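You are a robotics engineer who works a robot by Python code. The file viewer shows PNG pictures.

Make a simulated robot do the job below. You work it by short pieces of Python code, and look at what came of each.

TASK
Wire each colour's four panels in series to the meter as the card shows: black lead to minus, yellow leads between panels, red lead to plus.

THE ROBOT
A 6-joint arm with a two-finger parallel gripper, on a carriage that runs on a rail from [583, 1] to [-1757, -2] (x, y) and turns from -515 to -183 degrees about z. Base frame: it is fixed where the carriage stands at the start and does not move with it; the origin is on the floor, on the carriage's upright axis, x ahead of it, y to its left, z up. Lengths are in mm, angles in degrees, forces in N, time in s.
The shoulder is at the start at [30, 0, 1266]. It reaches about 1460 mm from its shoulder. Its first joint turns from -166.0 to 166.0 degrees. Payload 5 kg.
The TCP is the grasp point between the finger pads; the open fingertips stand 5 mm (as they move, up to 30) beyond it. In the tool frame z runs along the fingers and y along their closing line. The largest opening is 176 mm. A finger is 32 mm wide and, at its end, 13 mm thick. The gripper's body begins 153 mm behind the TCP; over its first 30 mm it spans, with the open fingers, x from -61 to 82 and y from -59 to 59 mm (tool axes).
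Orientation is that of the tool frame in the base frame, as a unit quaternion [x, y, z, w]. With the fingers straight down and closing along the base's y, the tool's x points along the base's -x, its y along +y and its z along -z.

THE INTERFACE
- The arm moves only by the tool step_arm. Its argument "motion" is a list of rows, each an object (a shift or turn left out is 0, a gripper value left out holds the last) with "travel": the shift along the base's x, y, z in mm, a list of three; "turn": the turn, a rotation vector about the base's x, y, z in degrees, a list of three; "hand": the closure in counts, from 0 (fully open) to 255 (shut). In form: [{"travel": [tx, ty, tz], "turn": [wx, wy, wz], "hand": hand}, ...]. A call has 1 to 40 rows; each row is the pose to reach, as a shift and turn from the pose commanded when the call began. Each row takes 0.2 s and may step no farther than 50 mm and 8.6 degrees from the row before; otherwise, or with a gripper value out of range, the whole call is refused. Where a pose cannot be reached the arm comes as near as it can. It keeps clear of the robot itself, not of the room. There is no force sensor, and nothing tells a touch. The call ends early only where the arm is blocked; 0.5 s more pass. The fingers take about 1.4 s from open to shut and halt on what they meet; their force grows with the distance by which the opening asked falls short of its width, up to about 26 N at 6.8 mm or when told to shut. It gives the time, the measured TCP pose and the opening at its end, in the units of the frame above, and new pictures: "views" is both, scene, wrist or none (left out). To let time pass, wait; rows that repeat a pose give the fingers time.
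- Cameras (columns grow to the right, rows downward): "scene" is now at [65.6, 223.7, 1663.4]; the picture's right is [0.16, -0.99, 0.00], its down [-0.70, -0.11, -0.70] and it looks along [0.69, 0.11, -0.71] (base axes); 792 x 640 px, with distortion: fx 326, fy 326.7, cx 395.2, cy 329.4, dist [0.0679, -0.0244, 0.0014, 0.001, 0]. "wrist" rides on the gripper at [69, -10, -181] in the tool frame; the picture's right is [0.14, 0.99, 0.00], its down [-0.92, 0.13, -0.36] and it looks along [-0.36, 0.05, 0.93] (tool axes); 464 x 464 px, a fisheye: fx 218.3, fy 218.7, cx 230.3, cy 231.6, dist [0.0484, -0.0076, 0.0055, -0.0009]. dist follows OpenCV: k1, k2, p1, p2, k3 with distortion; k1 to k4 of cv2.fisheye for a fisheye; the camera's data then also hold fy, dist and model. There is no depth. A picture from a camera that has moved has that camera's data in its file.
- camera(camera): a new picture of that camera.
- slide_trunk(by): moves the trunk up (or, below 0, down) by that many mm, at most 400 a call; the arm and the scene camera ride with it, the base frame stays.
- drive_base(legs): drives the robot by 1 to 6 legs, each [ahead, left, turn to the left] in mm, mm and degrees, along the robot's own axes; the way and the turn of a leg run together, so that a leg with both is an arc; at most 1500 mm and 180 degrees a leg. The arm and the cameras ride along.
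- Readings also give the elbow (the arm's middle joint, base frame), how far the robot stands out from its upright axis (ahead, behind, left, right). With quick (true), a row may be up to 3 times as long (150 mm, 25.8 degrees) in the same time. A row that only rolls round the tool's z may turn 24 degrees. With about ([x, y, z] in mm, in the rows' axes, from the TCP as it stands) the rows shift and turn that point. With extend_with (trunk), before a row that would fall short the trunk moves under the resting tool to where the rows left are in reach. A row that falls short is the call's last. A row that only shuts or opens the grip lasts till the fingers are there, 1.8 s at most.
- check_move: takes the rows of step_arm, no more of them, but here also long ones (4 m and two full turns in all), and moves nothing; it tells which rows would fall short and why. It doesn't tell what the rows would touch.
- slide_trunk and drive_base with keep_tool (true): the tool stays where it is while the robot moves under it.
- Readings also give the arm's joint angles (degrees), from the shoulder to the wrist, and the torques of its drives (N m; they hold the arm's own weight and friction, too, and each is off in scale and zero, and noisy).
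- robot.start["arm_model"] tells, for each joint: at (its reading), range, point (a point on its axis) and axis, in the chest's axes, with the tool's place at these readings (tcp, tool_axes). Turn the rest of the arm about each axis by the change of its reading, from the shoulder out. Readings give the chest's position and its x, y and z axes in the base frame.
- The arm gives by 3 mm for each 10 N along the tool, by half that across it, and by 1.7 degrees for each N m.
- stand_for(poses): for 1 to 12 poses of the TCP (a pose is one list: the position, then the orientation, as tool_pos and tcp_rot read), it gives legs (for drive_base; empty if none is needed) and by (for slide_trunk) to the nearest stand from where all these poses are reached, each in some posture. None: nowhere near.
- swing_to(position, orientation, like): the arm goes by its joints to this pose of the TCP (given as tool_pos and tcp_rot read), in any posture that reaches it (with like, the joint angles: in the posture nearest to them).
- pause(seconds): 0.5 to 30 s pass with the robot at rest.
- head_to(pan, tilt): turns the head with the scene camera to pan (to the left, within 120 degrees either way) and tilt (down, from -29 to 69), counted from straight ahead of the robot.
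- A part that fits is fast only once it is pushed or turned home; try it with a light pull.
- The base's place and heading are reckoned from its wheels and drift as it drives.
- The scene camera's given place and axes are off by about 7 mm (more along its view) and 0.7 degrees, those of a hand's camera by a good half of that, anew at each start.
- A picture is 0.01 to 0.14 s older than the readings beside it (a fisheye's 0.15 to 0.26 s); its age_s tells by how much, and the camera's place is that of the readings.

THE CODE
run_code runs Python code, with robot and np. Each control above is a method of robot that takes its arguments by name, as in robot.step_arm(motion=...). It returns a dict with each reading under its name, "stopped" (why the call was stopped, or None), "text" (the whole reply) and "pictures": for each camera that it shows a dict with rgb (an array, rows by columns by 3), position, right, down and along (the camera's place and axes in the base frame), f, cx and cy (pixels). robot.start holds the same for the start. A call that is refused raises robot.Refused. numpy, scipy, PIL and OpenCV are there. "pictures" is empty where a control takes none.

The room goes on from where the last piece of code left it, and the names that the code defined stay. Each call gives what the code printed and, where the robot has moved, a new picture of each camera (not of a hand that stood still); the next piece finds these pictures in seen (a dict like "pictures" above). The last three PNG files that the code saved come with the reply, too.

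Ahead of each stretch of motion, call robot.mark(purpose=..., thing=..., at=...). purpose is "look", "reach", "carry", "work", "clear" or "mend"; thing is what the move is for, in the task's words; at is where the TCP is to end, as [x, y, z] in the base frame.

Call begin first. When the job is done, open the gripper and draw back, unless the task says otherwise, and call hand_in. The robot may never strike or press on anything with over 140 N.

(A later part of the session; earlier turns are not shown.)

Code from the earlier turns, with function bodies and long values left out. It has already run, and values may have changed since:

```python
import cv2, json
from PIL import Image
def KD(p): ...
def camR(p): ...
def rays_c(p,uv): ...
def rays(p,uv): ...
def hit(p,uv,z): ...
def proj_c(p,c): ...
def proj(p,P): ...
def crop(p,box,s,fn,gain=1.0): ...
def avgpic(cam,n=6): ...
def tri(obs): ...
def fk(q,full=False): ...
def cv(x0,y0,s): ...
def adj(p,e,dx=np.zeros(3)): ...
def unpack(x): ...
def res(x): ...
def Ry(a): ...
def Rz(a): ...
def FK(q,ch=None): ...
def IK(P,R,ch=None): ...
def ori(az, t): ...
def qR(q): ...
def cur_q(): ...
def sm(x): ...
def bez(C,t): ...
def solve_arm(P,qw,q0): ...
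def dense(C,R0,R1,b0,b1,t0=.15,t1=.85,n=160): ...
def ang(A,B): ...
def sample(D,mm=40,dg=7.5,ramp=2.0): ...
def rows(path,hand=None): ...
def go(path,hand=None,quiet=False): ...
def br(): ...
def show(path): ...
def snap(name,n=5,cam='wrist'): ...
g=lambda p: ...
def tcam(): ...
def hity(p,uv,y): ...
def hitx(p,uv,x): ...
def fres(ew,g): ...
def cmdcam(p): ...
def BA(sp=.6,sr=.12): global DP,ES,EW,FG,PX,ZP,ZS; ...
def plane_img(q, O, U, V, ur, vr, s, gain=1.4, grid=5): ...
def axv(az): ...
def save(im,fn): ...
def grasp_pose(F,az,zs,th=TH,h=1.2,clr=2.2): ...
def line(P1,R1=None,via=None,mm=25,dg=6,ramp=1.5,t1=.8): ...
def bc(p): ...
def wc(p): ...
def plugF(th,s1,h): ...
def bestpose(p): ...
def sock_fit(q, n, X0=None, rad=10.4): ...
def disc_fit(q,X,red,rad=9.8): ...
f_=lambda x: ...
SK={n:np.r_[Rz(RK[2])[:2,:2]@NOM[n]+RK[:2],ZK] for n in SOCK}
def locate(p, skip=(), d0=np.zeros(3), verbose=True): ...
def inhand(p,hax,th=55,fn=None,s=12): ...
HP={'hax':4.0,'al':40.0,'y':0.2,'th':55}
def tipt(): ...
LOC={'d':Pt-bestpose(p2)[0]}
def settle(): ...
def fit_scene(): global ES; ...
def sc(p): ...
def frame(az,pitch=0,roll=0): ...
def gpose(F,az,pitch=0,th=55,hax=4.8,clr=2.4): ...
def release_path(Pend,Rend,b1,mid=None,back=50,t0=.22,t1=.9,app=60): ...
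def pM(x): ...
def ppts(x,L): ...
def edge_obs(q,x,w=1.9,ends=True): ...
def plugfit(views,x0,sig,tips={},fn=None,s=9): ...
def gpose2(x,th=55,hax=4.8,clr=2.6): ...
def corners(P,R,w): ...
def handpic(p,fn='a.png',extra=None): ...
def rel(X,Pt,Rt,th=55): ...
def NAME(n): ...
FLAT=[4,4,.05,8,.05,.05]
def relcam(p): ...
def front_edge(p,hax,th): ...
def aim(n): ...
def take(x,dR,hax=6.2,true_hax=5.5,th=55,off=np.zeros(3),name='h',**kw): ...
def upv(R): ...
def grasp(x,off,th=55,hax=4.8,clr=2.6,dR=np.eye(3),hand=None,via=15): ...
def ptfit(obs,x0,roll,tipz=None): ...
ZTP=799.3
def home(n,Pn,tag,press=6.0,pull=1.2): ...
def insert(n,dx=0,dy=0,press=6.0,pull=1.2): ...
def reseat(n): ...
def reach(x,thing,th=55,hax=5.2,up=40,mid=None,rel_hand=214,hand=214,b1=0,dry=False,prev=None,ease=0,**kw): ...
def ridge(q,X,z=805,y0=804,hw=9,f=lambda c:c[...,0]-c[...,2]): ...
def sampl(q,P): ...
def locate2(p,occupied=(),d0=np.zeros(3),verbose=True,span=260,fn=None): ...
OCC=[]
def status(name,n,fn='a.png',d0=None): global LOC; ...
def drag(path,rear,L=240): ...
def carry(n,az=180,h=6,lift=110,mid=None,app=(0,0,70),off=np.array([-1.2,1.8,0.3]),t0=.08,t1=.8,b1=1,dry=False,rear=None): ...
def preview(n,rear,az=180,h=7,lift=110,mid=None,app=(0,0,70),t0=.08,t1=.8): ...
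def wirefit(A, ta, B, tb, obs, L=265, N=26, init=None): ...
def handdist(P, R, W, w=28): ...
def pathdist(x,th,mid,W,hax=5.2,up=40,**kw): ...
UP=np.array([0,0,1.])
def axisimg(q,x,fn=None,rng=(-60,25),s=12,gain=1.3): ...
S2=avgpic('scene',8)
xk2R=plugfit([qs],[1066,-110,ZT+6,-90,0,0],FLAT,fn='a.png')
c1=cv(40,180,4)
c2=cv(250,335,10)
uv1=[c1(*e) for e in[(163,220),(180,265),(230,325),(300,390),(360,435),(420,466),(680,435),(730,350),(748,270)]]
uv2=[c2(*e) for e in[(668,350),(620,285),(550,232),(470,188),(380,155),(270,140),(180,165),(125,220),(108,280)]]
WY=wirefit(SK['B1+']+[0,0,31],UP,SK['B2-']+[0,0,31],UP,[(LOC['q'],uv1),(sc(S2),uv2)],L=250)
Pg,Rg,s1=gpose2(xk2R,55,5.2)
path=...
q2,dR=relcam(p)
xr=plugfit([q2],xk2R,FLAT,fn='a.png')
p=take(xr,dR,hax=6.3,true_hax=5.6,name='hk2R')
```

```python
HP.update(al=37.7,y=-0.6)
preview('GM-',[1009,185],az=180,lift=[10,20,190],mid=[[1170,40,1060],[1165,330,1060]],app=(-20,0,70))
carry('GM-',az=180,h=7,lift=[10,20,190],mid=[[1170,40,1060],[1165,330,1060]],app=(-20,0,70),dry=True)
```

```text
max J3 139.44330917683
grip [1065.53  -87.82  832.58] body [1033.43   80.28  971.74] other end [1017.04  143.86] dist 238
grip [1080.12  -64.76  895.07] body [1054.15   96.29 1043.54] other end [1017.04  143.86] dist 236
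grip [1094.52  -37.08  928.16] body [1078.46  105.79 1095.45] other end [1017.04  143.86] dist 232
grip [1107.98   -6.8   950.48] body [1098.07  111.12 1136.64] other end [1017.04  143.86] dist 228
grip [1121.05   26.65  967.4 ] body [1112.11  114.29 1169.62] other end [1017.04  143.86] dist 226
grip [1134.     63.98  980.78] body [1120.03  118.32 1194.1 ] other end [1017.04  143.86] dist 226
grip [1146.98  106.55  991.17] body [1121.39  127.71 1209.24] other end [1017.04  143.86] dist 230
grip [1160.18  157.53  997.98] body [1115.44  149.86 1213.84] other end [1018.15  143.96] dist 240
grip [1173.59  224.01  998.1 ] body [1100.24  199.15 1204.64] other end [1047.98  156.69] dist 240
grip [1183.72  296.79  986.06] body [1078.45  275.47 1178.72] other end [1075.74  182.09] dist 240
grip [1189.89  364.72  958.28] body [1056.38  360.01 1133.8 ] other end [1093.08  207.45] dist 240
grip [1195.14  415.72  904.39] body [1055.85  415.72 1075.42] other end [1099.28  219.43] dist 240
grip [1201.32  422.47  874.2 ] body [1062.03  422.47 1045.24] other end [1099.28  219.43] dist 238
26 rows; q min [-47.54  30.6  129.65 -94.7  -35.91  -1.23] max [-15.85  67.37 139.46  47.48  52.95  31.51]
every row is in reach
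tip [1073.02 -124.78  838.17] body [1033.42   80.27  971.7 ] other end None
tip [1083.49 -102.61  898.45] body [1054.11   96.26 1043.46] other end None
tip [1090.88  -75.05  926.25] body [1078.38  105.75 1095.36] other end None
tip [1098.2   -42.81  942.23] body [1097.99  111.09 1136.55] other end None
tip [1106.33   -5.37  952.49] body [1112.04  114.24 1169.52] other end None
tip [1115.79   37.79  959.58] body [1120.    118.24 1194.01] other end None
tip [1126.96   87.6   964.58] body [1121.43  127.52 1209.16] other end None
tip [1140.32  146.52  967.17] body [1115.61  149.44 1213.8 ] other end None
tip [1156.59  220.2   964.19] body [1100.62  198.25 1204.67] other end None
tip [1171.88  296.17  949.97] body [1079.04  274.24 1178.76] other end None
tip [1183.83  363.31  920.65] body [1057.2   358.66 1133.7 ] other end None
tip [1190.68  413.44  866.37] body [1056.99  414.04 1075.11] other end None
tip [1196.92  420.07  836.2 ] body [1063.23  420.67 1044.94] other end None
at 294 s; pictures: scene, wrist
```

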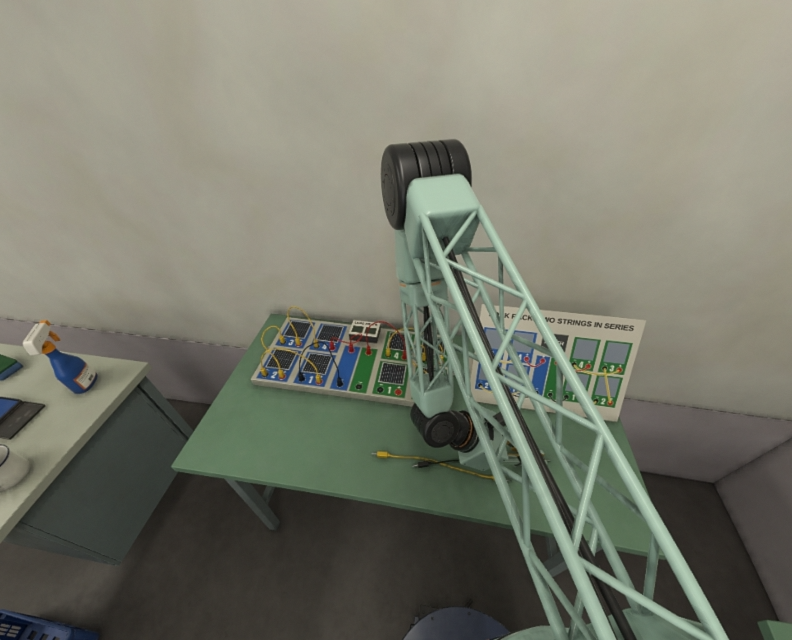

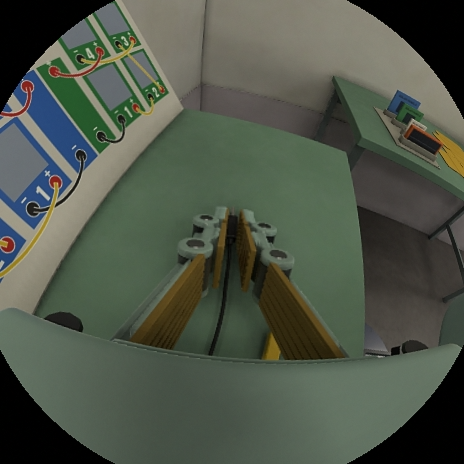

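```python
p=carry('GM-',az=180,h=7,lift=[10,20,190],mid=[[1145,40,1055],[1140,330,1050]],app=(-25,0,70))
```

```text
25 rows; q min [-47.63  30.65 129.65 -94.68 -35.91  -0.34] max [-16.15  67.33 140.67  47.43  52.95  31.48]
every row is in reach
t 299.3 pos [1172.8, 421.7, 890.3] err [0.59 1.03 1.  ] rot [0.07 0.09 0.14] w 12.1 q [-47.3  51.6 129.5  45.9 -35.6   1.4] chest [561.5, -1.0, 1265.2]
strip fit: px 5838 rms 1.42 tool-cmd [-1.02  1.78  0.92] rot [0.06 0.07 0.18]
preGM- tip-socket [0.12 0.11 7.59] tool-cmd [-1.02  1.78  0.92] read-cmd [0.29 0.93 1.  ] rot [0.06 0.07 0.18] w 12.1 tq [  0.54 -58.47  -2.34  -0.2   -1.9    0.46]
at 300 s; pictures: scene, wrist, a.png
```

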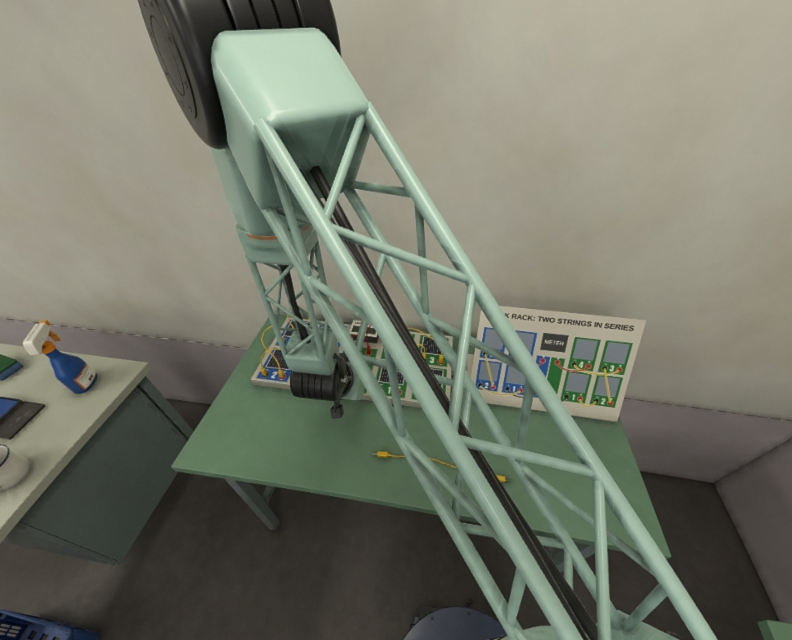

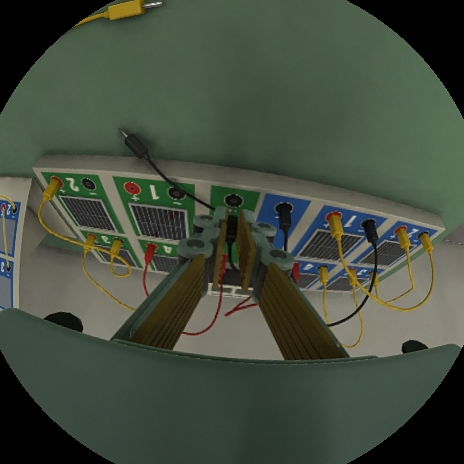

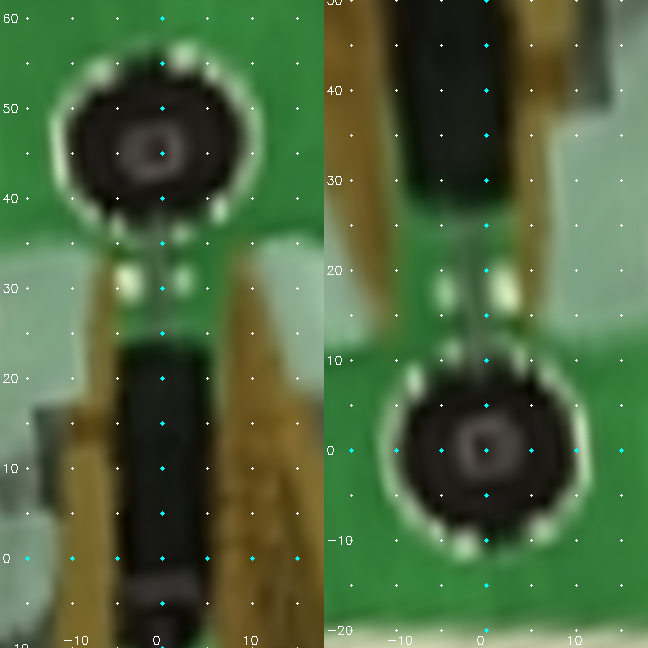

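```python
pa=avgpic('wrist',8);Sx=avgpic('scene',4);crop(pa,(105,115,305,315),5,'a.png',2.3);crop(Sx,(325,345,425,435),9,'b.png',1.6)
```

```text
at 300 s; pictures: a.png, b.png
```

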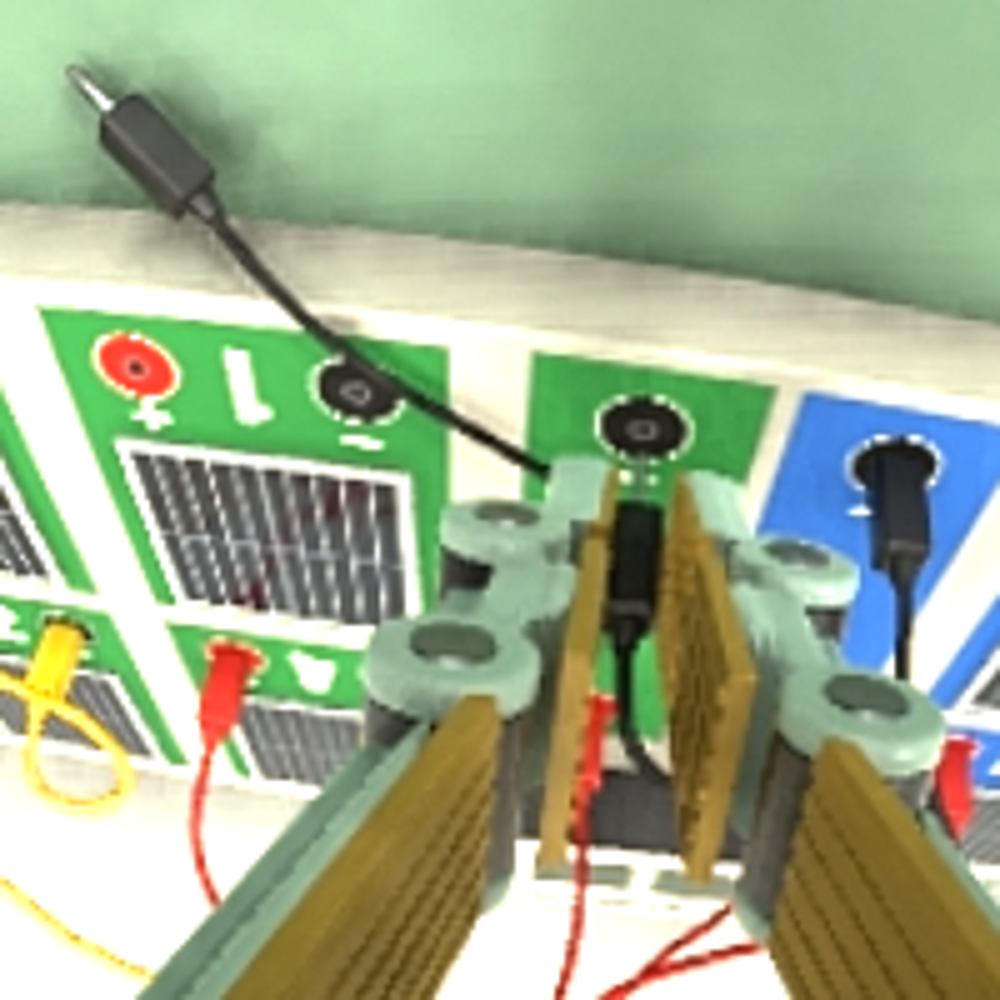

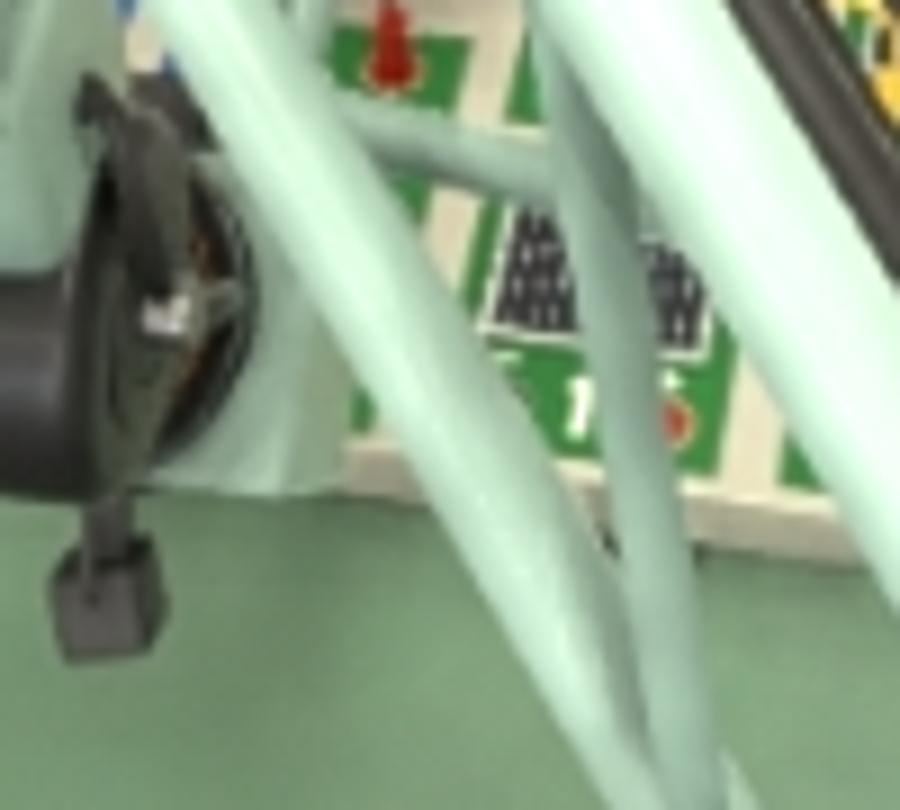

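```python
qw=dict(LOC['q']);qw['rgb']=pa['rgb'];print(qw['position'])
crop(pa,(110,118,170,178),14,'b.png',2.0)
c1=cv(105,115,5)
print(hit(qw,[c1(72,68)],801.1),hit(qw,[c1(72,68)],805.3),hit(qw,[c1(215,220)],805.3),hit(qw,[c1(215,220)],815))
for pit in(0,14,25):
  for r0 in (0,):
    xf=plugfit([qw],[1140,290,805.3+pit*.1,-125,pit,r0],[8,8,1.0,15,8,20],tips={0:c1(70,66)},fn='a.png' if pit==14 else None)
```

```text
[1009.53  410.02  999.35]
[[1131.43  285.1   801.1 ]] [[1128.85  287.75  805.3 ]] [[1168.84  315.85  805.3 ]] [[1160.88  320.56  815.  ]]
plug [1139.51  297.68  806.96 -123.79   23.23   29.85] sd [1.27 1.09 1.84 2.42 1.86 2.4 ] shifts [] rms 1.34
plug [1139.41  298.    807.83 -122.5    23.21  -28.96] sd [0.89 0.77 1.29 1.42 1.3  1.5 ] shifts [] rms 0.8
plug [1139.02  291.43  807.59 -110.94   48.04   24.07] sd [0.74 0.71 1.02 1.55 0.81 6.54] shifts [] rms 1.18
at 300 s; pictures: b.png, a.png
```

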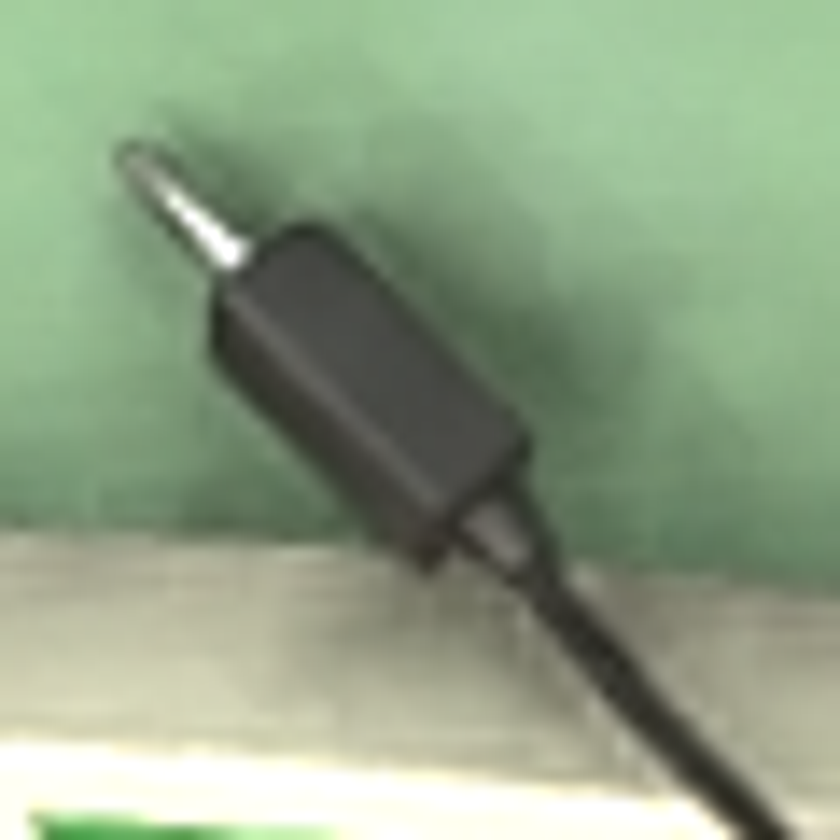

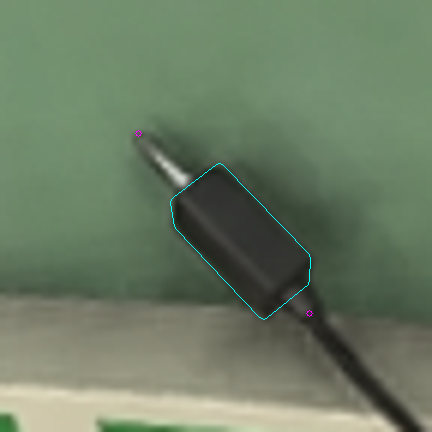

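```python
def fingerpts(w):
    L=[]
    for s_ in(-1,1):
        for xx in np.linspace(-16,16,9):
            for zz,tk in((30,13),(25,13),(20,13),(15,14),(10,20),(5,25),(0,25.5),(-10,25),(-20,22),(-30,26),(-40,30)):
                for yy in(0,tk):L.append([xx,s_*(w/2+yy),zz])
    return np.array(L)
def clear_rack(P,R,w):
    X=P+fingerpts(w)@R.T;d=np.c_[1170-X[:,0],X[:,2]-829.5];dr=np.linalg.norm(np.maximum(d,0),axis=1)+np.minimum(d.max(1),0)
    return round(float(dr.min()),1),round(float(X[:,2].min()-ZTP),1)
xf=np.array([1139.41,298.,807.83,-122.5,23.21,-28.96]);print(pM(xf))
for th in(28,40,55):
    for roll in(-29,-15,0,15,30,61):
        x=xf.copy();x[5]=roll;Pg,Rg,_=gpose2(x,th,5.2,2.3);print(th,roll,[clear_rack(Pg,Rg,w) for w in(24,20,12)],Rg[:,2].round(2))
```

```text
[[-0.49  0.84  0.22]
 [-0.78 -0.31 -0.55]
 [-0.39 -0.45  0.8 ]]
28 -29 [(-11.6, 5.3), (-9.9, 6.1), (-7.5, 7.9)] [-0.43  0.12 -0.89]
28 -15 [(-8.6, 10.0), (-6.9, 10.5), (-4.5, 11.4)] [-0.24  0.04 -0.97]
28 0 [(-6.9, 15.8), (-5.2, 15.8), (-2.1, 15.8)] [-0.04 -0.07 -1.  ]
28 15 [(-5.7, 10.0), (-4.2, 10.5), (-1.1, 11.4)] [ 0.14 -0.2  -0.97]
28 30 [(-2.3, 4.9), (-2.0, 5.9), (0.5, 7.7)] [ 0.3  -0.35 -0.89]
28 61 [(8.4, -6.3), (8.9, -4.7), (7.6, -1.5)] [ 0.51 -0.64 -0.58]
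40 -29 [(-12.2, 3.8), (-11.3, 4.7), (-9.5, 6.5)] [-0.49 -0.08 -0.87]
40 -15 [(-7.9, 8.5), (-7.4, 9.0), (-4.9, 10.0)] [-0.33 -0.15 -0.93]
40 0 [(-6.3, 14.3), (-4.7, 14.3), (-1.5, 14.3)] [-0.16 -0.24 -0.96]
40 15 [(-3.8, 8.5), (-2.3, 9.0), (0.7, 10.0)] [ 0.01 -0.36 -0.93]
40 30 [(-1.4, 3.5), (-0.2, 4.4), (2.3, 6.2)] [ 0.15 -0.48 -0.86]
40 61 [(10.0, -3.8), (9.3, -2.2), (8.9, 1.0)] [ 0.33 -0.73 -0.59]
55 -29 [(-16.0, 1.4), (-14.3, 2.2), (-11.9, 4.0)] [-0.53 -0.32 -0.78]
55 -15 [(-9.1, 6.1), (-8.6, 6.6), (-7.7, 7.5)] [-0.41 -0.37 -0.83]
55 0 [(-5.6, 11.9), (-5.2, 11.9), (-1.8, 11.9)] [-0.28 -0.44 -0.85]
55 15 [(-2.4, 6.1), (-0.9, 6.6), (0.6, 7.5)] [-0.16 -0.53 -0.83]
55 30 [(1.3, 1.0), (2.4, 2.0), (4.8, 3.8)] [-0.06 -0.62 -0.78]
55 61 [(11.3, -5.7), (11.2, -4.1), (11.8, -0.9)] [ 0.08 -0.81 -0.58]
at 300 s; pictures: none, as the robot has not moved
```

```python
HP.update(y=-0.4); ok=insert('GM-',*aim('GM-'),press=6.5);print(ok)
pa=avgpic('wrist',8);Sx=avgpic('scene',4);crop(pa,(95,115,295,315),5,'b.png',2.3)
```

```text
socket seen off by [0.08 0.02 0.  ] 11.0 0.35
GM-_16_a tip-socket [ 0.44  0.1  -5.01] tool-cmd [-0.85  1.94  0.31] read-cmd [-0.47  1.22  0.59] rot [-0.   -0.14  0.13] w 12.1 tq [  0.35 -57.77  -1.77  -0.17  -1.35   0.46]
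GM-_16_b tip-socket [  0.67   0.1  -17.58] tool-cmd [-1.37  1.89  6.99] read-cmd [-0.47  1.52  5.99] rot [ 0.08 -0.94  0.06] w 12.1 tq [  0.1  -45.68   1.46  -0.45   2.6    0.36]
GM-_16_c tip-socket [  0.57   0.06 -17.54] tool-cmd [-0.68  1.87 -0.31] read-cmd [ 1.23 -0.38 -0.42] rot [ 0.03 -0.1   0.14] w 12.1 tq [  0.32 -59.03  -1.39  -0.09  -1.47   0.42]
HOLDS 17.58 17.54
True
at 304 s; pictures: scene, wrist, a.png, b.png
```

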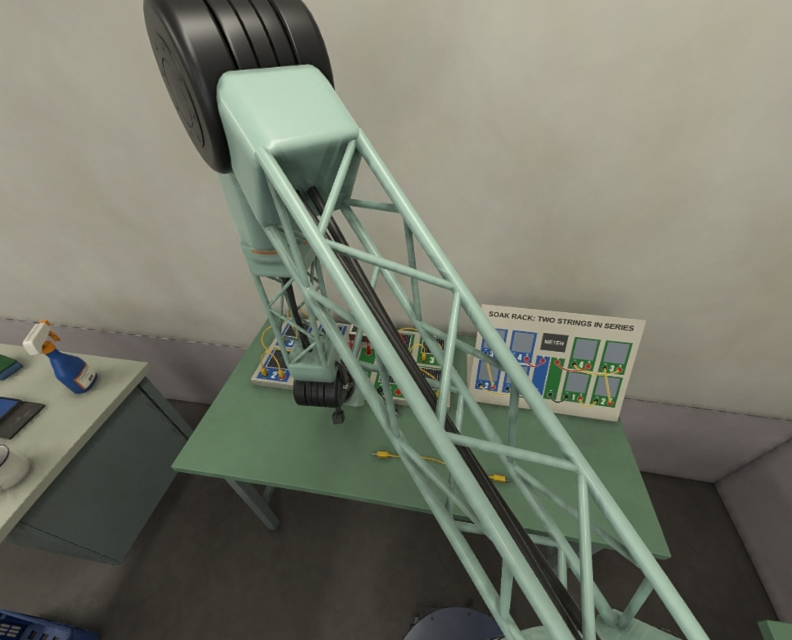

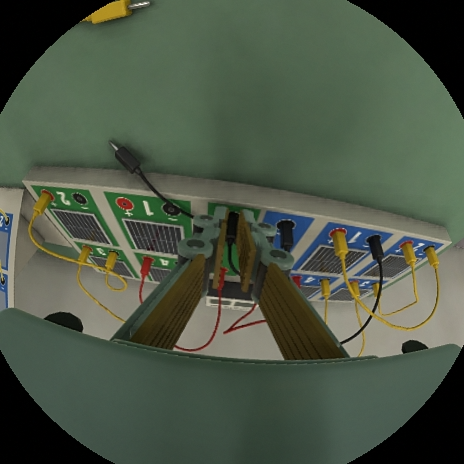

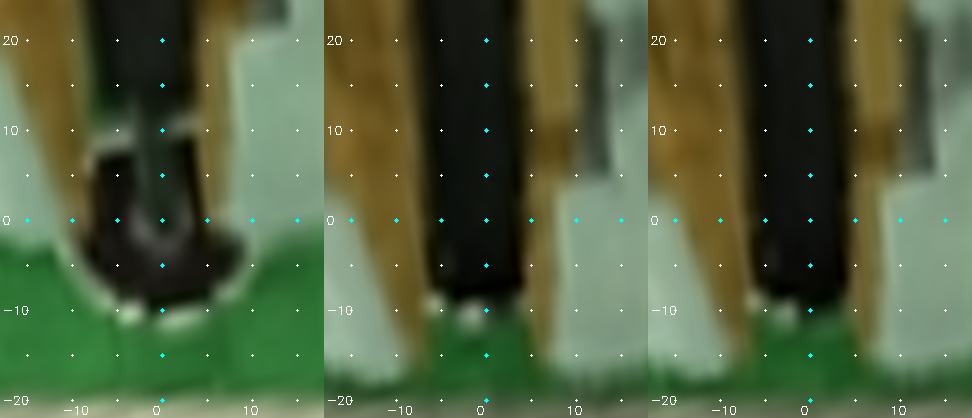

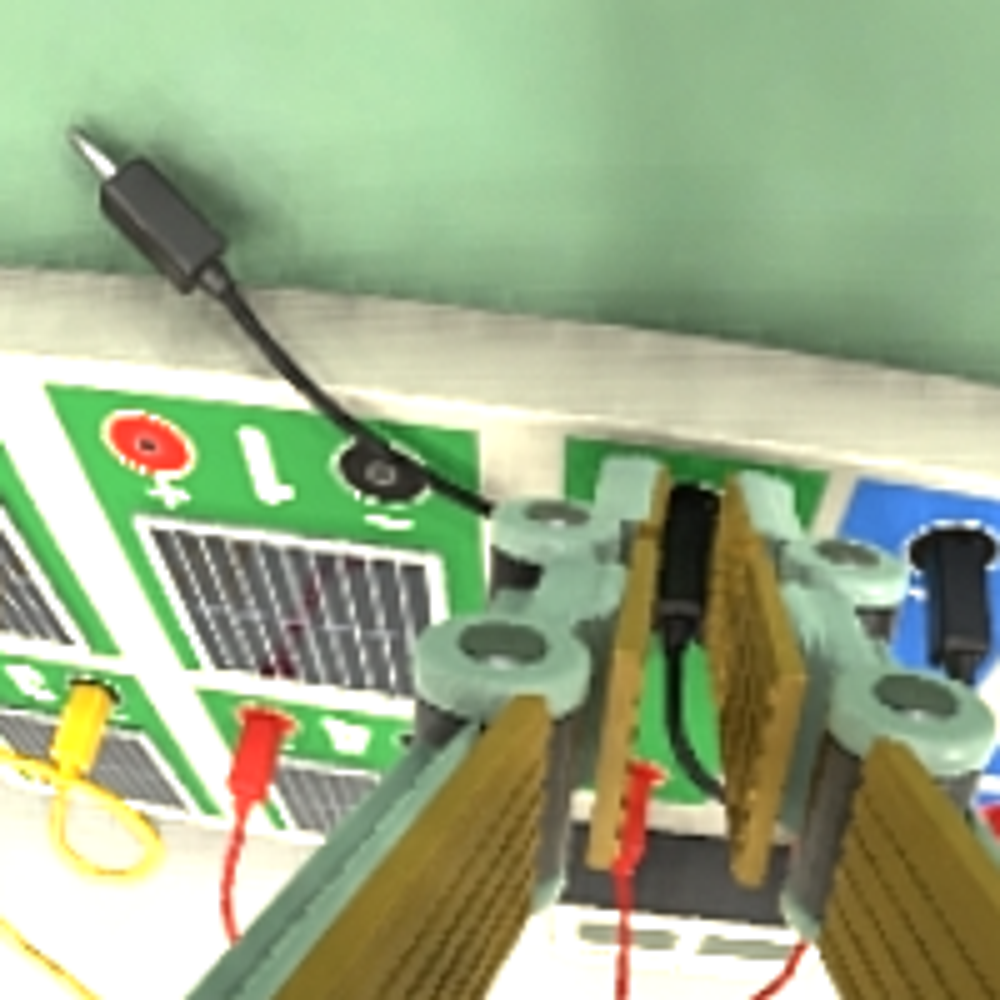

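```python
OCC.append('GM-');qw0=qw;qw=dict(LOC['q']);qw['rgb']=pa['rgb'];c1=cv(95,115,5)
xf=plugfit([qw],xf,[8,8,1.0,15,8,20],tips={0:c1(70,128)},fn='a.png')
print(ppts(xf,[[16.2,0,0],[-26,0,0]]))
crop(pa,(100,130,160,190),14,'b.png',2.0);crop(Sx,(365,375,425,425),14,'c.png',1.8)
```

```text
plug [1138.34  299.11  808.93 -120.64   23.41  -22.6 ] sd [0.93 0.81 1.17 1.57 1.31 1.91] shifts [] rms 0.71
[[1130.76  286.32  802.49]
 [1150.5   319.64  819.26]]
at 304 s; pictures: a.png, b.png, c.png
```

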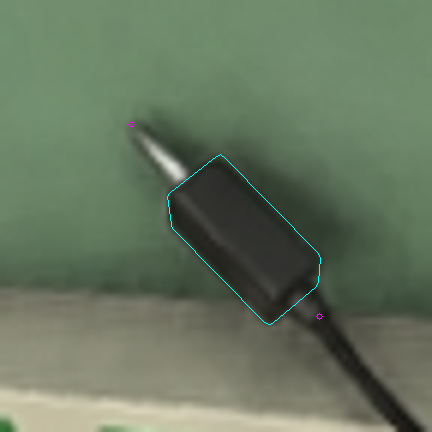

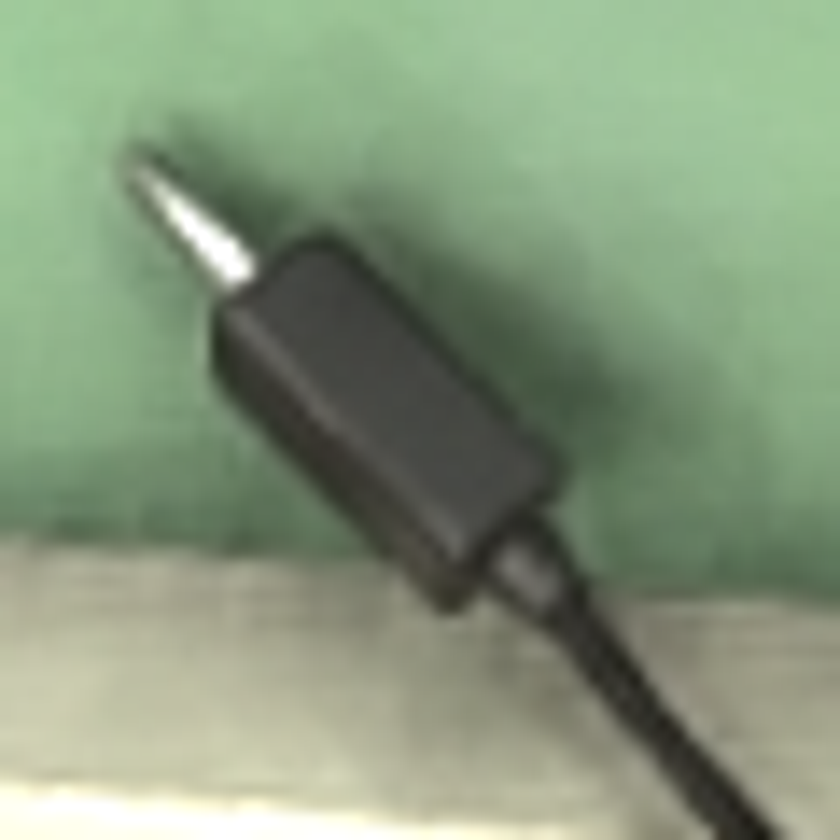

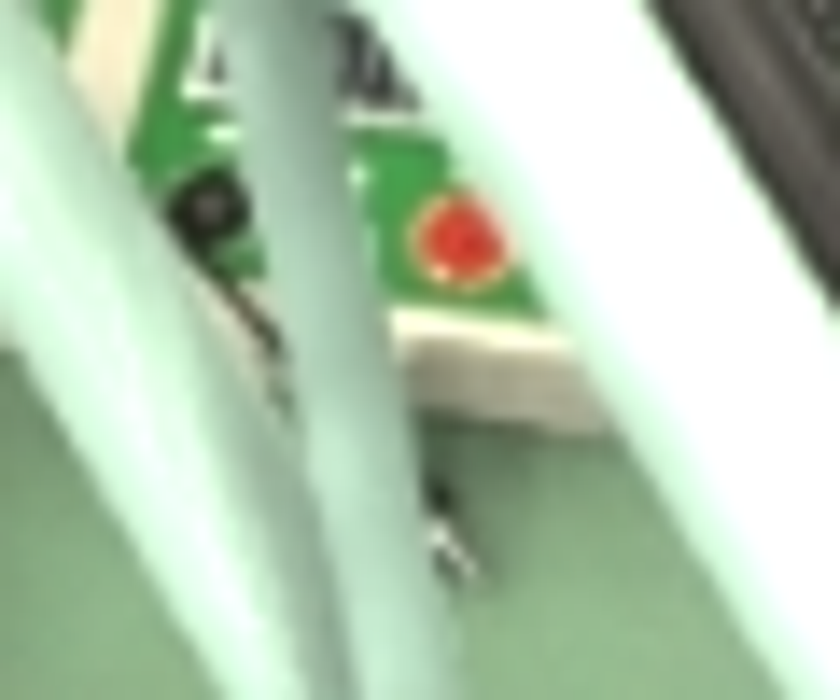

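```python
xf=np.array([1139.0,298.5,808.1,-121.5,23.3,-22.])
for th in(28,35,45):
  for roll in(-22,-10,0):
    o=[]
    for d in(0,15,20,25):
        x=xf.copy();x[:3]+=pM(xf)[:,0]*d;x[5]=roll;Pg,Rg,_=gpose2(x,th,5.2,2.3);o.append((d,clear_rack(Pg,Rg,24)))
    print(th,roll,o,Rg[:,2].round(2),IK(Pg,Rg)[0].round())
# after a nudge
for az,F in((-135,[1128,305,807.5]),(-141,[1122,309,807.3])):
  for roll in(-22,-10,0):
    o=[]
    for th in(28,35,45):
        Pg,Rg,_=gpose2(np.r_[F,az,22,roll],th,5.2,2.3);o.append((th,clear_rack(Pg,Rg,22)))
    print(az,roll,o)
crop(Sx,(400,320,470,410),10,'a.png',1.4)
```

```text
28 -22 [(0, (-8.6, 7.9)), (15, (-10.3, 1.9)), (20, (-10.9, -0.1)), (25, (-11.6, -2.0))] [-0.34  0.08 -0.94] [-22.  56. 111.  22.  32. -67.]
28 -10 [(0, (-7.6, 12.2)), (15, (-5.4, 6.3)), (20, (-5.9, 4.3)), (25, (-5.2, 2.3))] [-0.18  0.01 -0.98] [-26.  53. 117.  14.  19. -51.]
28 0 [(0, (-6.3, 16.1)), (15, (-0.3, 10.2)), (20, (-2.1, 8.2)), (25, (-0.9, 6.2))] [-0.04 -0.07 -1.  ] [-30.  52. 121. -12.  11. -17.]
35 -22 [(0, (-9.6, 7.0)), (15, (-10.2, 1.1)), (20, (-12.1, -0.9)), (25, (-11.6, -2.8))] [-0.38 -0.03 -0.92] [-24.  57. 107.  12.  38. -56.]
35 -10 [(0, (-7.2, 11.4)), (15, (-6.5, 5.5)), (20, (-6.0, 3.5)), (25, (-6.4, 1.5))] [-0.23 -0.1  -0.97] [-28.  54. 113.   2.  28. -38.]
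35 0 [(0, (-5.6, 15.3)), (15, (-1.2, 9.4)), (20, (-3.2, 7.4)), (25, (-1.2, 5.4))] [-0.11 -0.17 -0.98] [-31.  53. 116. -15.  21. -13.]
45 -22 [(0, (-9.3, 5.6)), (15, (-12.6, -0.3)), (20, (-13.6, -2.3)), (25, (-12.3, -4.3))] [-0.43 -0.19 -0.88] [-27.  59. 101.   2.  48. -46.]
45 -10 [(0, (-6.6, 10.0)), (15, (-8.1, 4.0)), (20, (-7.1, 2.1)), (25, (-9.1, 0.1))] [-0.3  -0.25 -0.92] [-30.  57. 106.  -6.  40. -28.]
45 0 [(0, (-5.3, 13.9)), (15, (-3.7, 8.0)), (20, (-3.6, 6.0)), (25, (-3.0, 4.0))] [-0.19 -0.32 -0.93] [-34.  56. 109. -16.  36. -11.]
-135 -22 [(28, (-7.1, 6.8)), (35, (-7.8, 6.1)), (45, (-7.8, 4.7))]
-135 -10 [(28, (-0.7, 11.0)), (35, (-1.8, 10.3)), (45, (-4.2, 8.9))]
-135 0 [(28, (1.8, 14.8)), (35, (1.9, 14.1)), (45, (0.9, 12.7))]
-141 -22 [(28, (-4.4, 6.6)), (35, (-5.5, 5.9)), (45, (-7.2, 4.5))]
-141 -10 [(28, (0.6, 10.8)), (35, (0.4, 10.1)), (45, (-0.6, 8.7))]
-141 0 [(28, (5.5, 14.6)), (35, (4.3, 13.9)), (45, (3.0, 12.5))]
at 304 s; pictures: a.png
```

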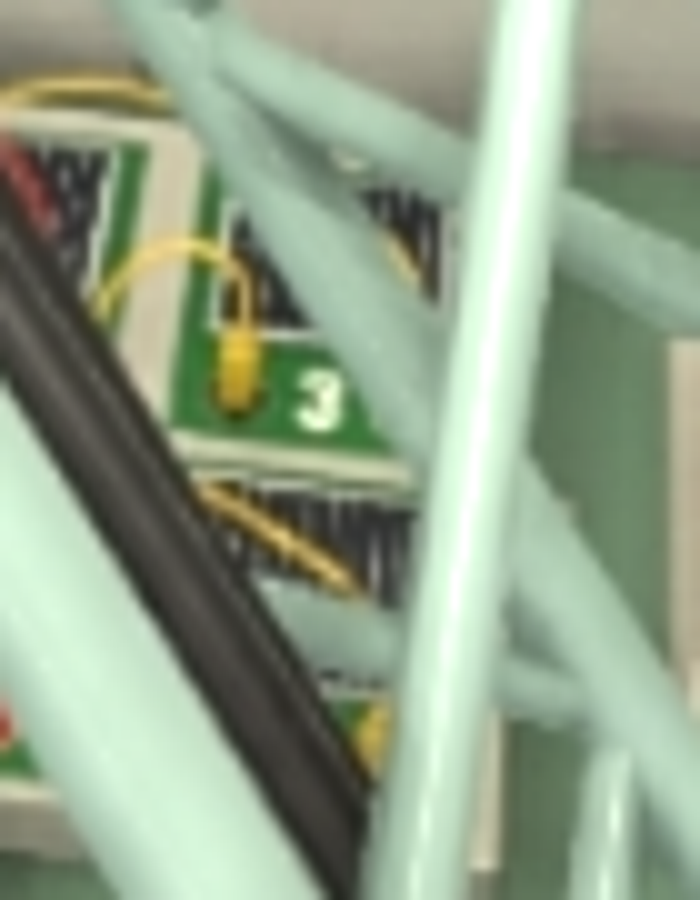

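```python
def overlap(P,R,x):
    # area of the plug's mid plane that lies between the pads
    g=np.array([[-s_,0,z_] for s_ in np.arange(.5,26) for z_ in np.arange(-5.5,6)]);x2=np.array(x,float);Y=(x2[:3]+g@pM(x2).T-P)@R
    return int(((np.abs(Y[:,0])<16)&(Y[:,2]<30)).sum())
for th in(28,40,55):
  for roll in(5,10,15):
    o=[]
    for d in(8,14,20):
        x=xf.copy();x[:3]+=pM(xf)[:,0]*d;x[5]=roll;Pg,Rg,_=gpose2(x,th,5.2,2.3);x0=xf.copy();x0[5]=roll;o.append((d,clear_rack(Pg,Rg,26),overlap(Pg,Rg,x0)))
    print(th,roll,o,Rg[:,2].round(2),IK(Pg,Rg)[0].round())
```

```text
28 5 [(8, (-2.9, 10.9), 147), (14, (-0.5, 8.5), 147), (20, (0.5, 6.1), 123)] [ 0.02 -0.11 -0.99] [-32.  52. 122. -37.  10.  12.]
28 10 [(8, (-2.6, 8.9), 147), (14, (0.3, 6.5), 147), (20, (3.0, 4.1), 123)] [ 0.09 -0.15 -0.98] [-35.  52. 124. -62.  11.  42.]
28 15 [(8, (-2.0, 6.9), 147), (14, (0.8, 4.6), 147), (20, (3.7, 2.2), 123)] [ 0.15 -0.2  -0.97] [-37.  52. 125. -77.  15.  62.]
40 5 [(8, (-2.2, 9.4), 124), (14, (-0.5, 7.0), 127), (20, (-1.7, 4.7), 109)] [-0.09 -0.28 -0.96] [-35.  54. 113. -22.  28.  -0.]
40 10 [(8, (-1.1, 7.4), 124), (14, (0.7, 5.0), 127), (20, (0.8, 2.6), 109)] [-0.04 -0.32 -0.95] [-36.  54. 115. -30.  27.  12.]
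40 15 [(8, (-0.2, 5.4), 124), (14, (2.1, 3.1), 127), (20, (3.2, 0.7), 109)] [ 0.01 -0.36 -0.93] [-38.  55. 115. -38.  28.  24.]
55 5 [(8, (-2.5, 7.0), 132), (14, (-3.9, 4.6), 134), (20, (-2.9, 2.2), 98)] [-0.23 -0.47 -0.85] [-37.  60. 102. -19.  49.  -2.]
55 10 [(8, (-1.5, 5.0), 132), (14, (-1.4, 2.6), 134), (20, (-1.5, 0.2), 98)] [-0.19 -0.5  -0.84] [-38.  60. 102. -22.  48.   5.]
55 15 [(8, (-0.3, 3.0), 132), (14, (1.1, 0.6), 134), (20, (0.0, -1.7), 98)] [-0.15 -0.53 -0.83] [-39.  60. 103. -25.  48.  13.]
at 304 s; pictures: none, as the robot has not moved
```

```python
res=[]
for th in(20,28,35,40):
  for roll in(0,5,10,15,20):
    for d in(16,20,24,28):
      for hax in(2,3.5,5.2):
        x=xf.copy();x[:3]+=pM(xf)[:,0]*d;x[5]=roll;Pg,Rg,_=gpose2(x,th,hax,2.3);x0=xf.copy();x0[5]=roll;c_=clear_rack(Pg,Rg,26);ov=overlap(Pg,Rg,x0)
        if c_[0]>3 and c_[1]>2 and ov>70:res.append((c_,ov,th,roll,d,hax,IK(Pg,Rg)[0].round().astype(int).tolist()))
for r in sorted(res,key=lambda r:-r[0][0])[:40]:print(r)
```

```text
((6.4, 2.1), 74, 28, 15, 24, 3.5, [-37, 52, 125, -79, 15, 64])
((6.0, 3.1), 71, 28, 20, 20, 2, [-40, 53, 125, -85, 19, 74])
((5.4, 2.9), 87, 35, 15, 20, 3.5, [-38, 53, 119, -48, 22, 34])
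((5.1, 5.0), 71, 28, 15, 20, 2, [-37, 52, 125, -77, 15, 62])
((4.8, 2.2), 83, 40, 15, 20, 3.5, [-38, 55, 115, -38, 28, 24])
((4.5, 2.8), 83, 20, 10, 24, 3.5, [-33, 51, 130, -138, 11, 116])
((4.4, 3.7), 94, 28, 15, 20, 3.5, [-37, 52, 125, -77, 15, 62])
((4.3, 7.0), 71, 28, 10, 20, 2, [-35, 52, 124, -61, 12, 41])
((4.3, 2.6), 95, 35, 20, 16, 3.5, [-40, 54, 119, -55, 24, 46])
((4.2, 3.6), 83, 20, 15, 20, 2, [-36, 52, 131, -130, 16, 113])
((4.1, 4.7), 77, 28, 20, 16, 2, [-40, 53, 125, -83, 19, 72])
((3.8, 5.7), 94, 28, 10, 20, 3.5, [-35, 52, 124, -62, 12, 41])
((3.8, 3.8), 92, 40, 15, 16, 3.5, [-38, 54, 115, -37, 28, 24])
((3.7, 2.2), 123, 28, 15, 20, 5.2, [-37, 52, 125, -77, 15, 62])
((3.6, 2.2), 106, 20, 15, 20, 3.5, [-36, 52, 131, -130, 16, 113])
((3.5, 5.7), 83, 20, 10, 20, 2, [-33, 51, 130, -136, 10, 114])
((3.5, 4.1), 74, 28, 10, 24, 3.5, [-34, 52, 124, -64, 11, 44])
((3.5, 4.5), 95, 35, 15, 16, 3.5, [-38, 53, 119, -47, 22, 33])
((3.4, 4.9), 87, 35, 10, 20, 3.5, [-36, 53, 118, -37, 20, 18])
((3.3, 9.1), 71, 28, 5, 20, 2, [-32, 51, 123, -36, 10, 12])
((3.3, 3.4), 106, 28, 20, 16, 3.5, [-40, 53, 125, -83, 19, 72])
((3.2, 2.9), 94, 20, 20, 16, 2, [-39, 52, 131, -124, 20, 112])
((3.2, 6.6), 77, 28, 15, 16, 2, [-37, 52, 124, -75, 15, 60])
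at 304 s; pictures: none, as the robot has not moved
```

```python
xs=xf.copy();xs[:3]+=pM(xf)[:,0]*20;xs[5]=13
reach(xs,"black lead's other plug",th=35,hax=3.5,up=40,mid=[[1100,340,965]],app=35,t0=.25,hand=218,dry=True)
```

```text
14 rows; q min [-48.8   41.63 119.99 -39.11 -37.09   3.42] max [-33.56  53.22 135.49  45.93  23.64  23.29] Pg [1133.3   302.23  840.28]
every row is in reach
tips [1183.37  420.32  849.33] z [ 0.57 -0.   -0.82] low body [1011.24  361.32  952.2 ]
tips [1168.81  418.05  870.  ] z [ 0.57 -0.   -0.82] low body [996.67 359.05 972.87]
tips [1150.02  406.24  893.06] z [ 0.53  0.03 -0.85] low body [ 985.56  339.99 1003.77]
tips [1139.32  394.99  901.14] z [ 0.43  0.09 -0.9 ] low body [ 992.89  314.94 1027.01]
tips [1131.43  382.59  904.96] z [ 0.32  0.12 -0.94] low body [1005.77  290.87 1044.57]
tips [1125.82  369.6   905.71] z [ 0.23  0.13 -0.97] low body [1022.12  270.24 1057.6 ]
tips [1122.32  356.94  904.12] z [ 0.15  0.1  -0.98] low body [1039.65  255.23 1066.95]
tips [1120.55  345.04  900.84] z [ 0.1   0.05 -0.99] low body [1056.67  246.11 1073.55]
tips [1120.13  333.94  896.25] z [ 0.06 -0.01 -1.  ] low body [1008.77  341.42 1072.99]
tips [1120.82  323.57  890.42] z [ 0.04 -0.09 -1.  ] low body [1124.58  423.37 1065.69]
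tips [1122.49  313.89  883.07] z [ 0.03 -0.17 -0.99] low body [1118.52  428.19 1049.24]
tips [1124.97  305.23  873.53] z [ 0.04 -0.25 -0.97] low body [1111.6   432.44 1029.51]
tips [1127.52  299.69  859.52] z [ 0.05 -0.28 -0.96] low body [1110.41  431.28 1011.46]
tips [1128.08  298.88  850.62] z [ 0.05 -0.28 -0.96] low body [1110.98  430.47 1002.55]
at 304 s; pictures: scene, wrist
```

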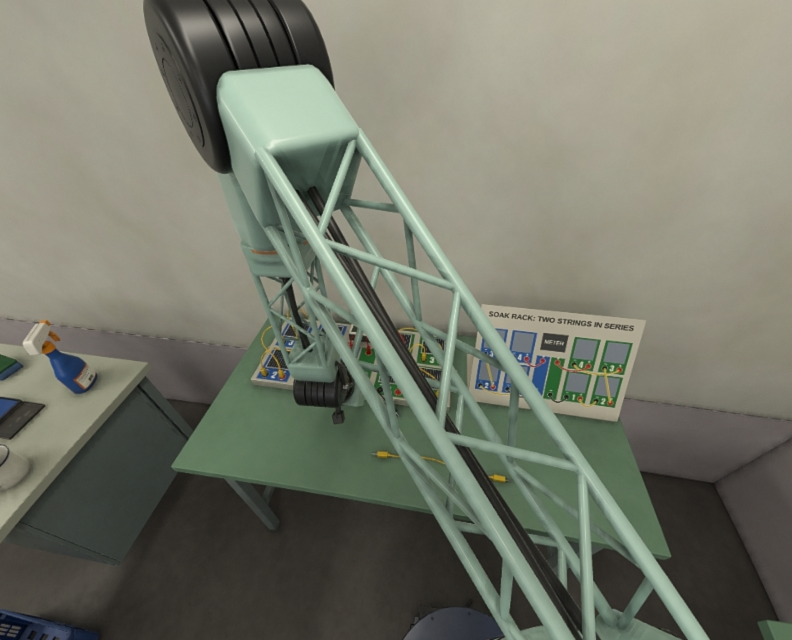

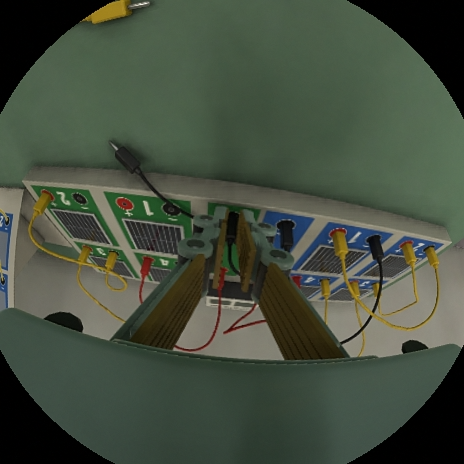

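```python
path=reach(xs,"black lead's other plug",th=35,hax=3.5,up=40,mid=[[1100,355,965]],app=35,t0=.25,hand=218,prev="black plug in the green meter minus socket")
p=snap('k2L');pb=avgpic('wrist',6);Sx=avgpic('scene',4)
q,Pt,Rt=locate2(p,occupied=OCC);q['rgb']=pb['rgb']
crop(pb,(110,170,290,350),5,'b.png',1.7)
xg=plugfit([q,qw],xf,[8,8,3.0,15,8,20],tips={1:cv(95,115,5)(70,128)},fn='a.png')
```

```text
14 rows; q min [-48.82  41.7  119.99 -39.11 -37.09   3.38] max [-33.94  53.22 135.27  45.99  23.66  23.29] Pg [1133.3   302.23  840.28]
every row is in reach
t 308.0 pos [1128.0, 307.6, 879.2] err [ 1.32  0.43 -0.22] rot [ 0.09  0.28 -0.06] w 25.2 q [-37.6  49.5 119.8 -38.5  23.1  22.5] chest [562.6, 1.5, 1265.9]
strip fit: px 1884 rms 0.73 tool-cmd [0.34 1.46 0.71] rot [ 0.02  0.45 -0.1 ]
plug [1137.42  296.    824.59 -121.64   23.78  -27.68] sd [0.52 0.18 2.16 0.85 0.93 1.61] shifts [ 0.65 -4.32 13.78] rms 1.85
at 308 s; pictures: scene, wrist, b.png, a.png
```

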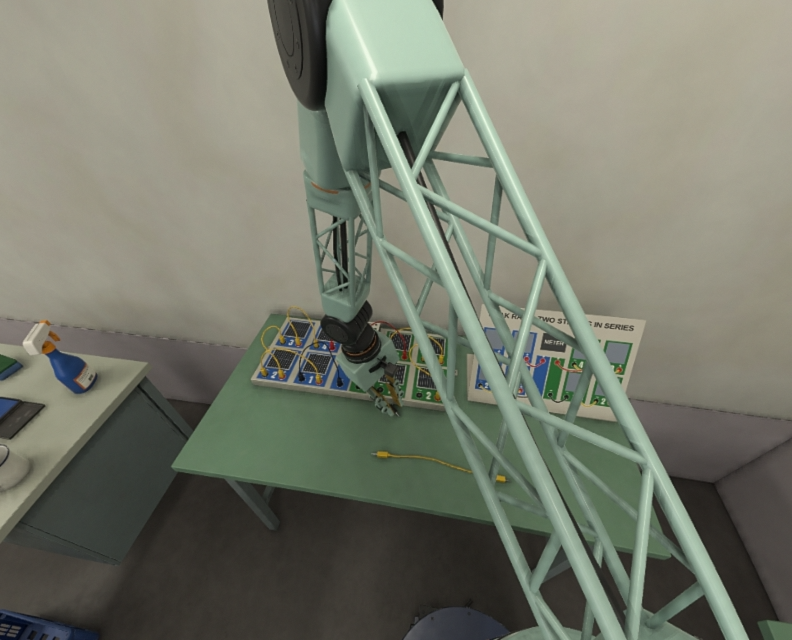

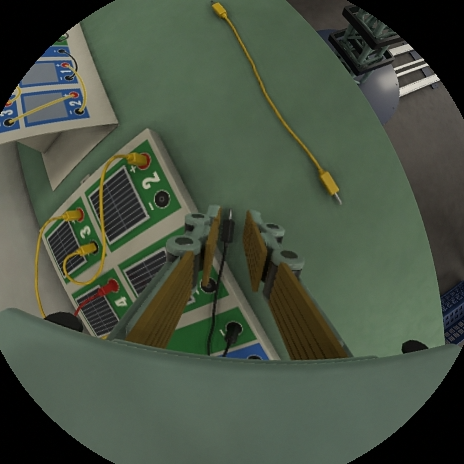

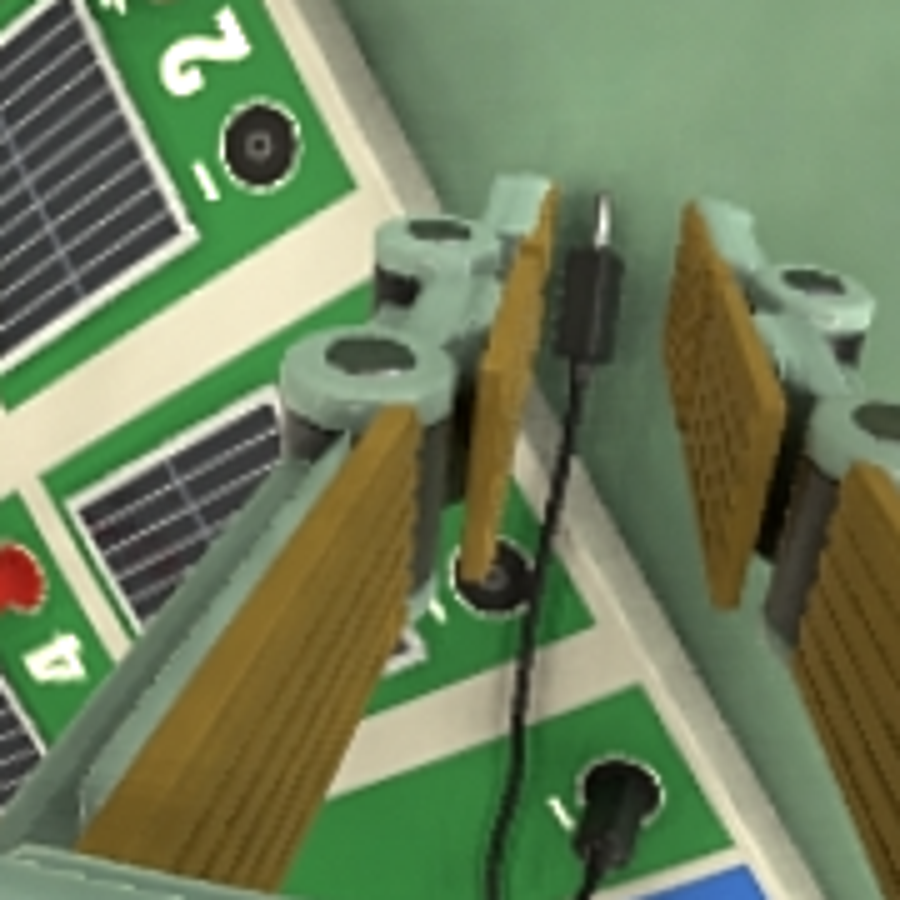

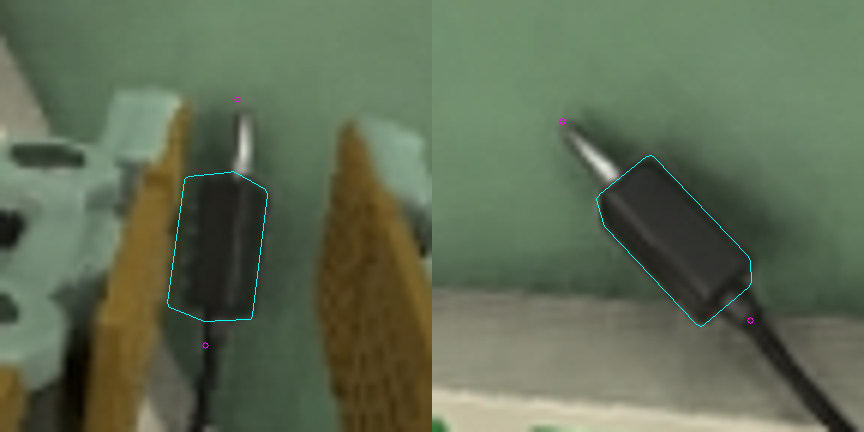

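```python
crop(pb,(208,200,252,260),15,'b.png',2.4)
def showfit(views,x,fn='a.png'):
    ims=[]
    for q_ in views:
        c_=proj(q_,ppts(x,[[-8,0,0]]))[0];hw=30 if q_['model']=='fisheye' else 15;ss=int(240/hw);x0_,y0_=int(c_[0]-hw),int(c_[1]-hw)
        im=np.array(Image.fromarray(np.clip(q_['rgb']*2.0,0,255).astype(np.uint8)).crop((x0_,y0_,x0_+2*hw,y0_+2*hw)).resize((2*hw*ss,2*hw*ss),Image.BICUBIC))
        tp=lambda uv:np.round((uv-[x0_,y0_]+.5)*ss-.5).astype(np.int32)
        for a_,b_ in((6,6),(6,-6),(-6,6),(-6,-6)):
            e=tp(proj(q_,ppts(x,[[0,a_*.95,b_*.95],[-26,a_*.95,b_*.95]])));cv2.line(im,tuple(map(int,e[0])),tuple(map(int,e[1])),(0,255,255) if b_>0 else (255,255,0),1)
        for e in tp(proj(q_,ppts(x,[[17.3,0,0],[-31,0,0]]))):cv2.circle(im,tuple(int(v) for v in e),3,(255,0,255),1)
        ims.append(im)
    save(np.hstack(ims),fn)
showfit([q,qw],xf)
```

```text
at 308 s; pictures: b.png, a.png
```

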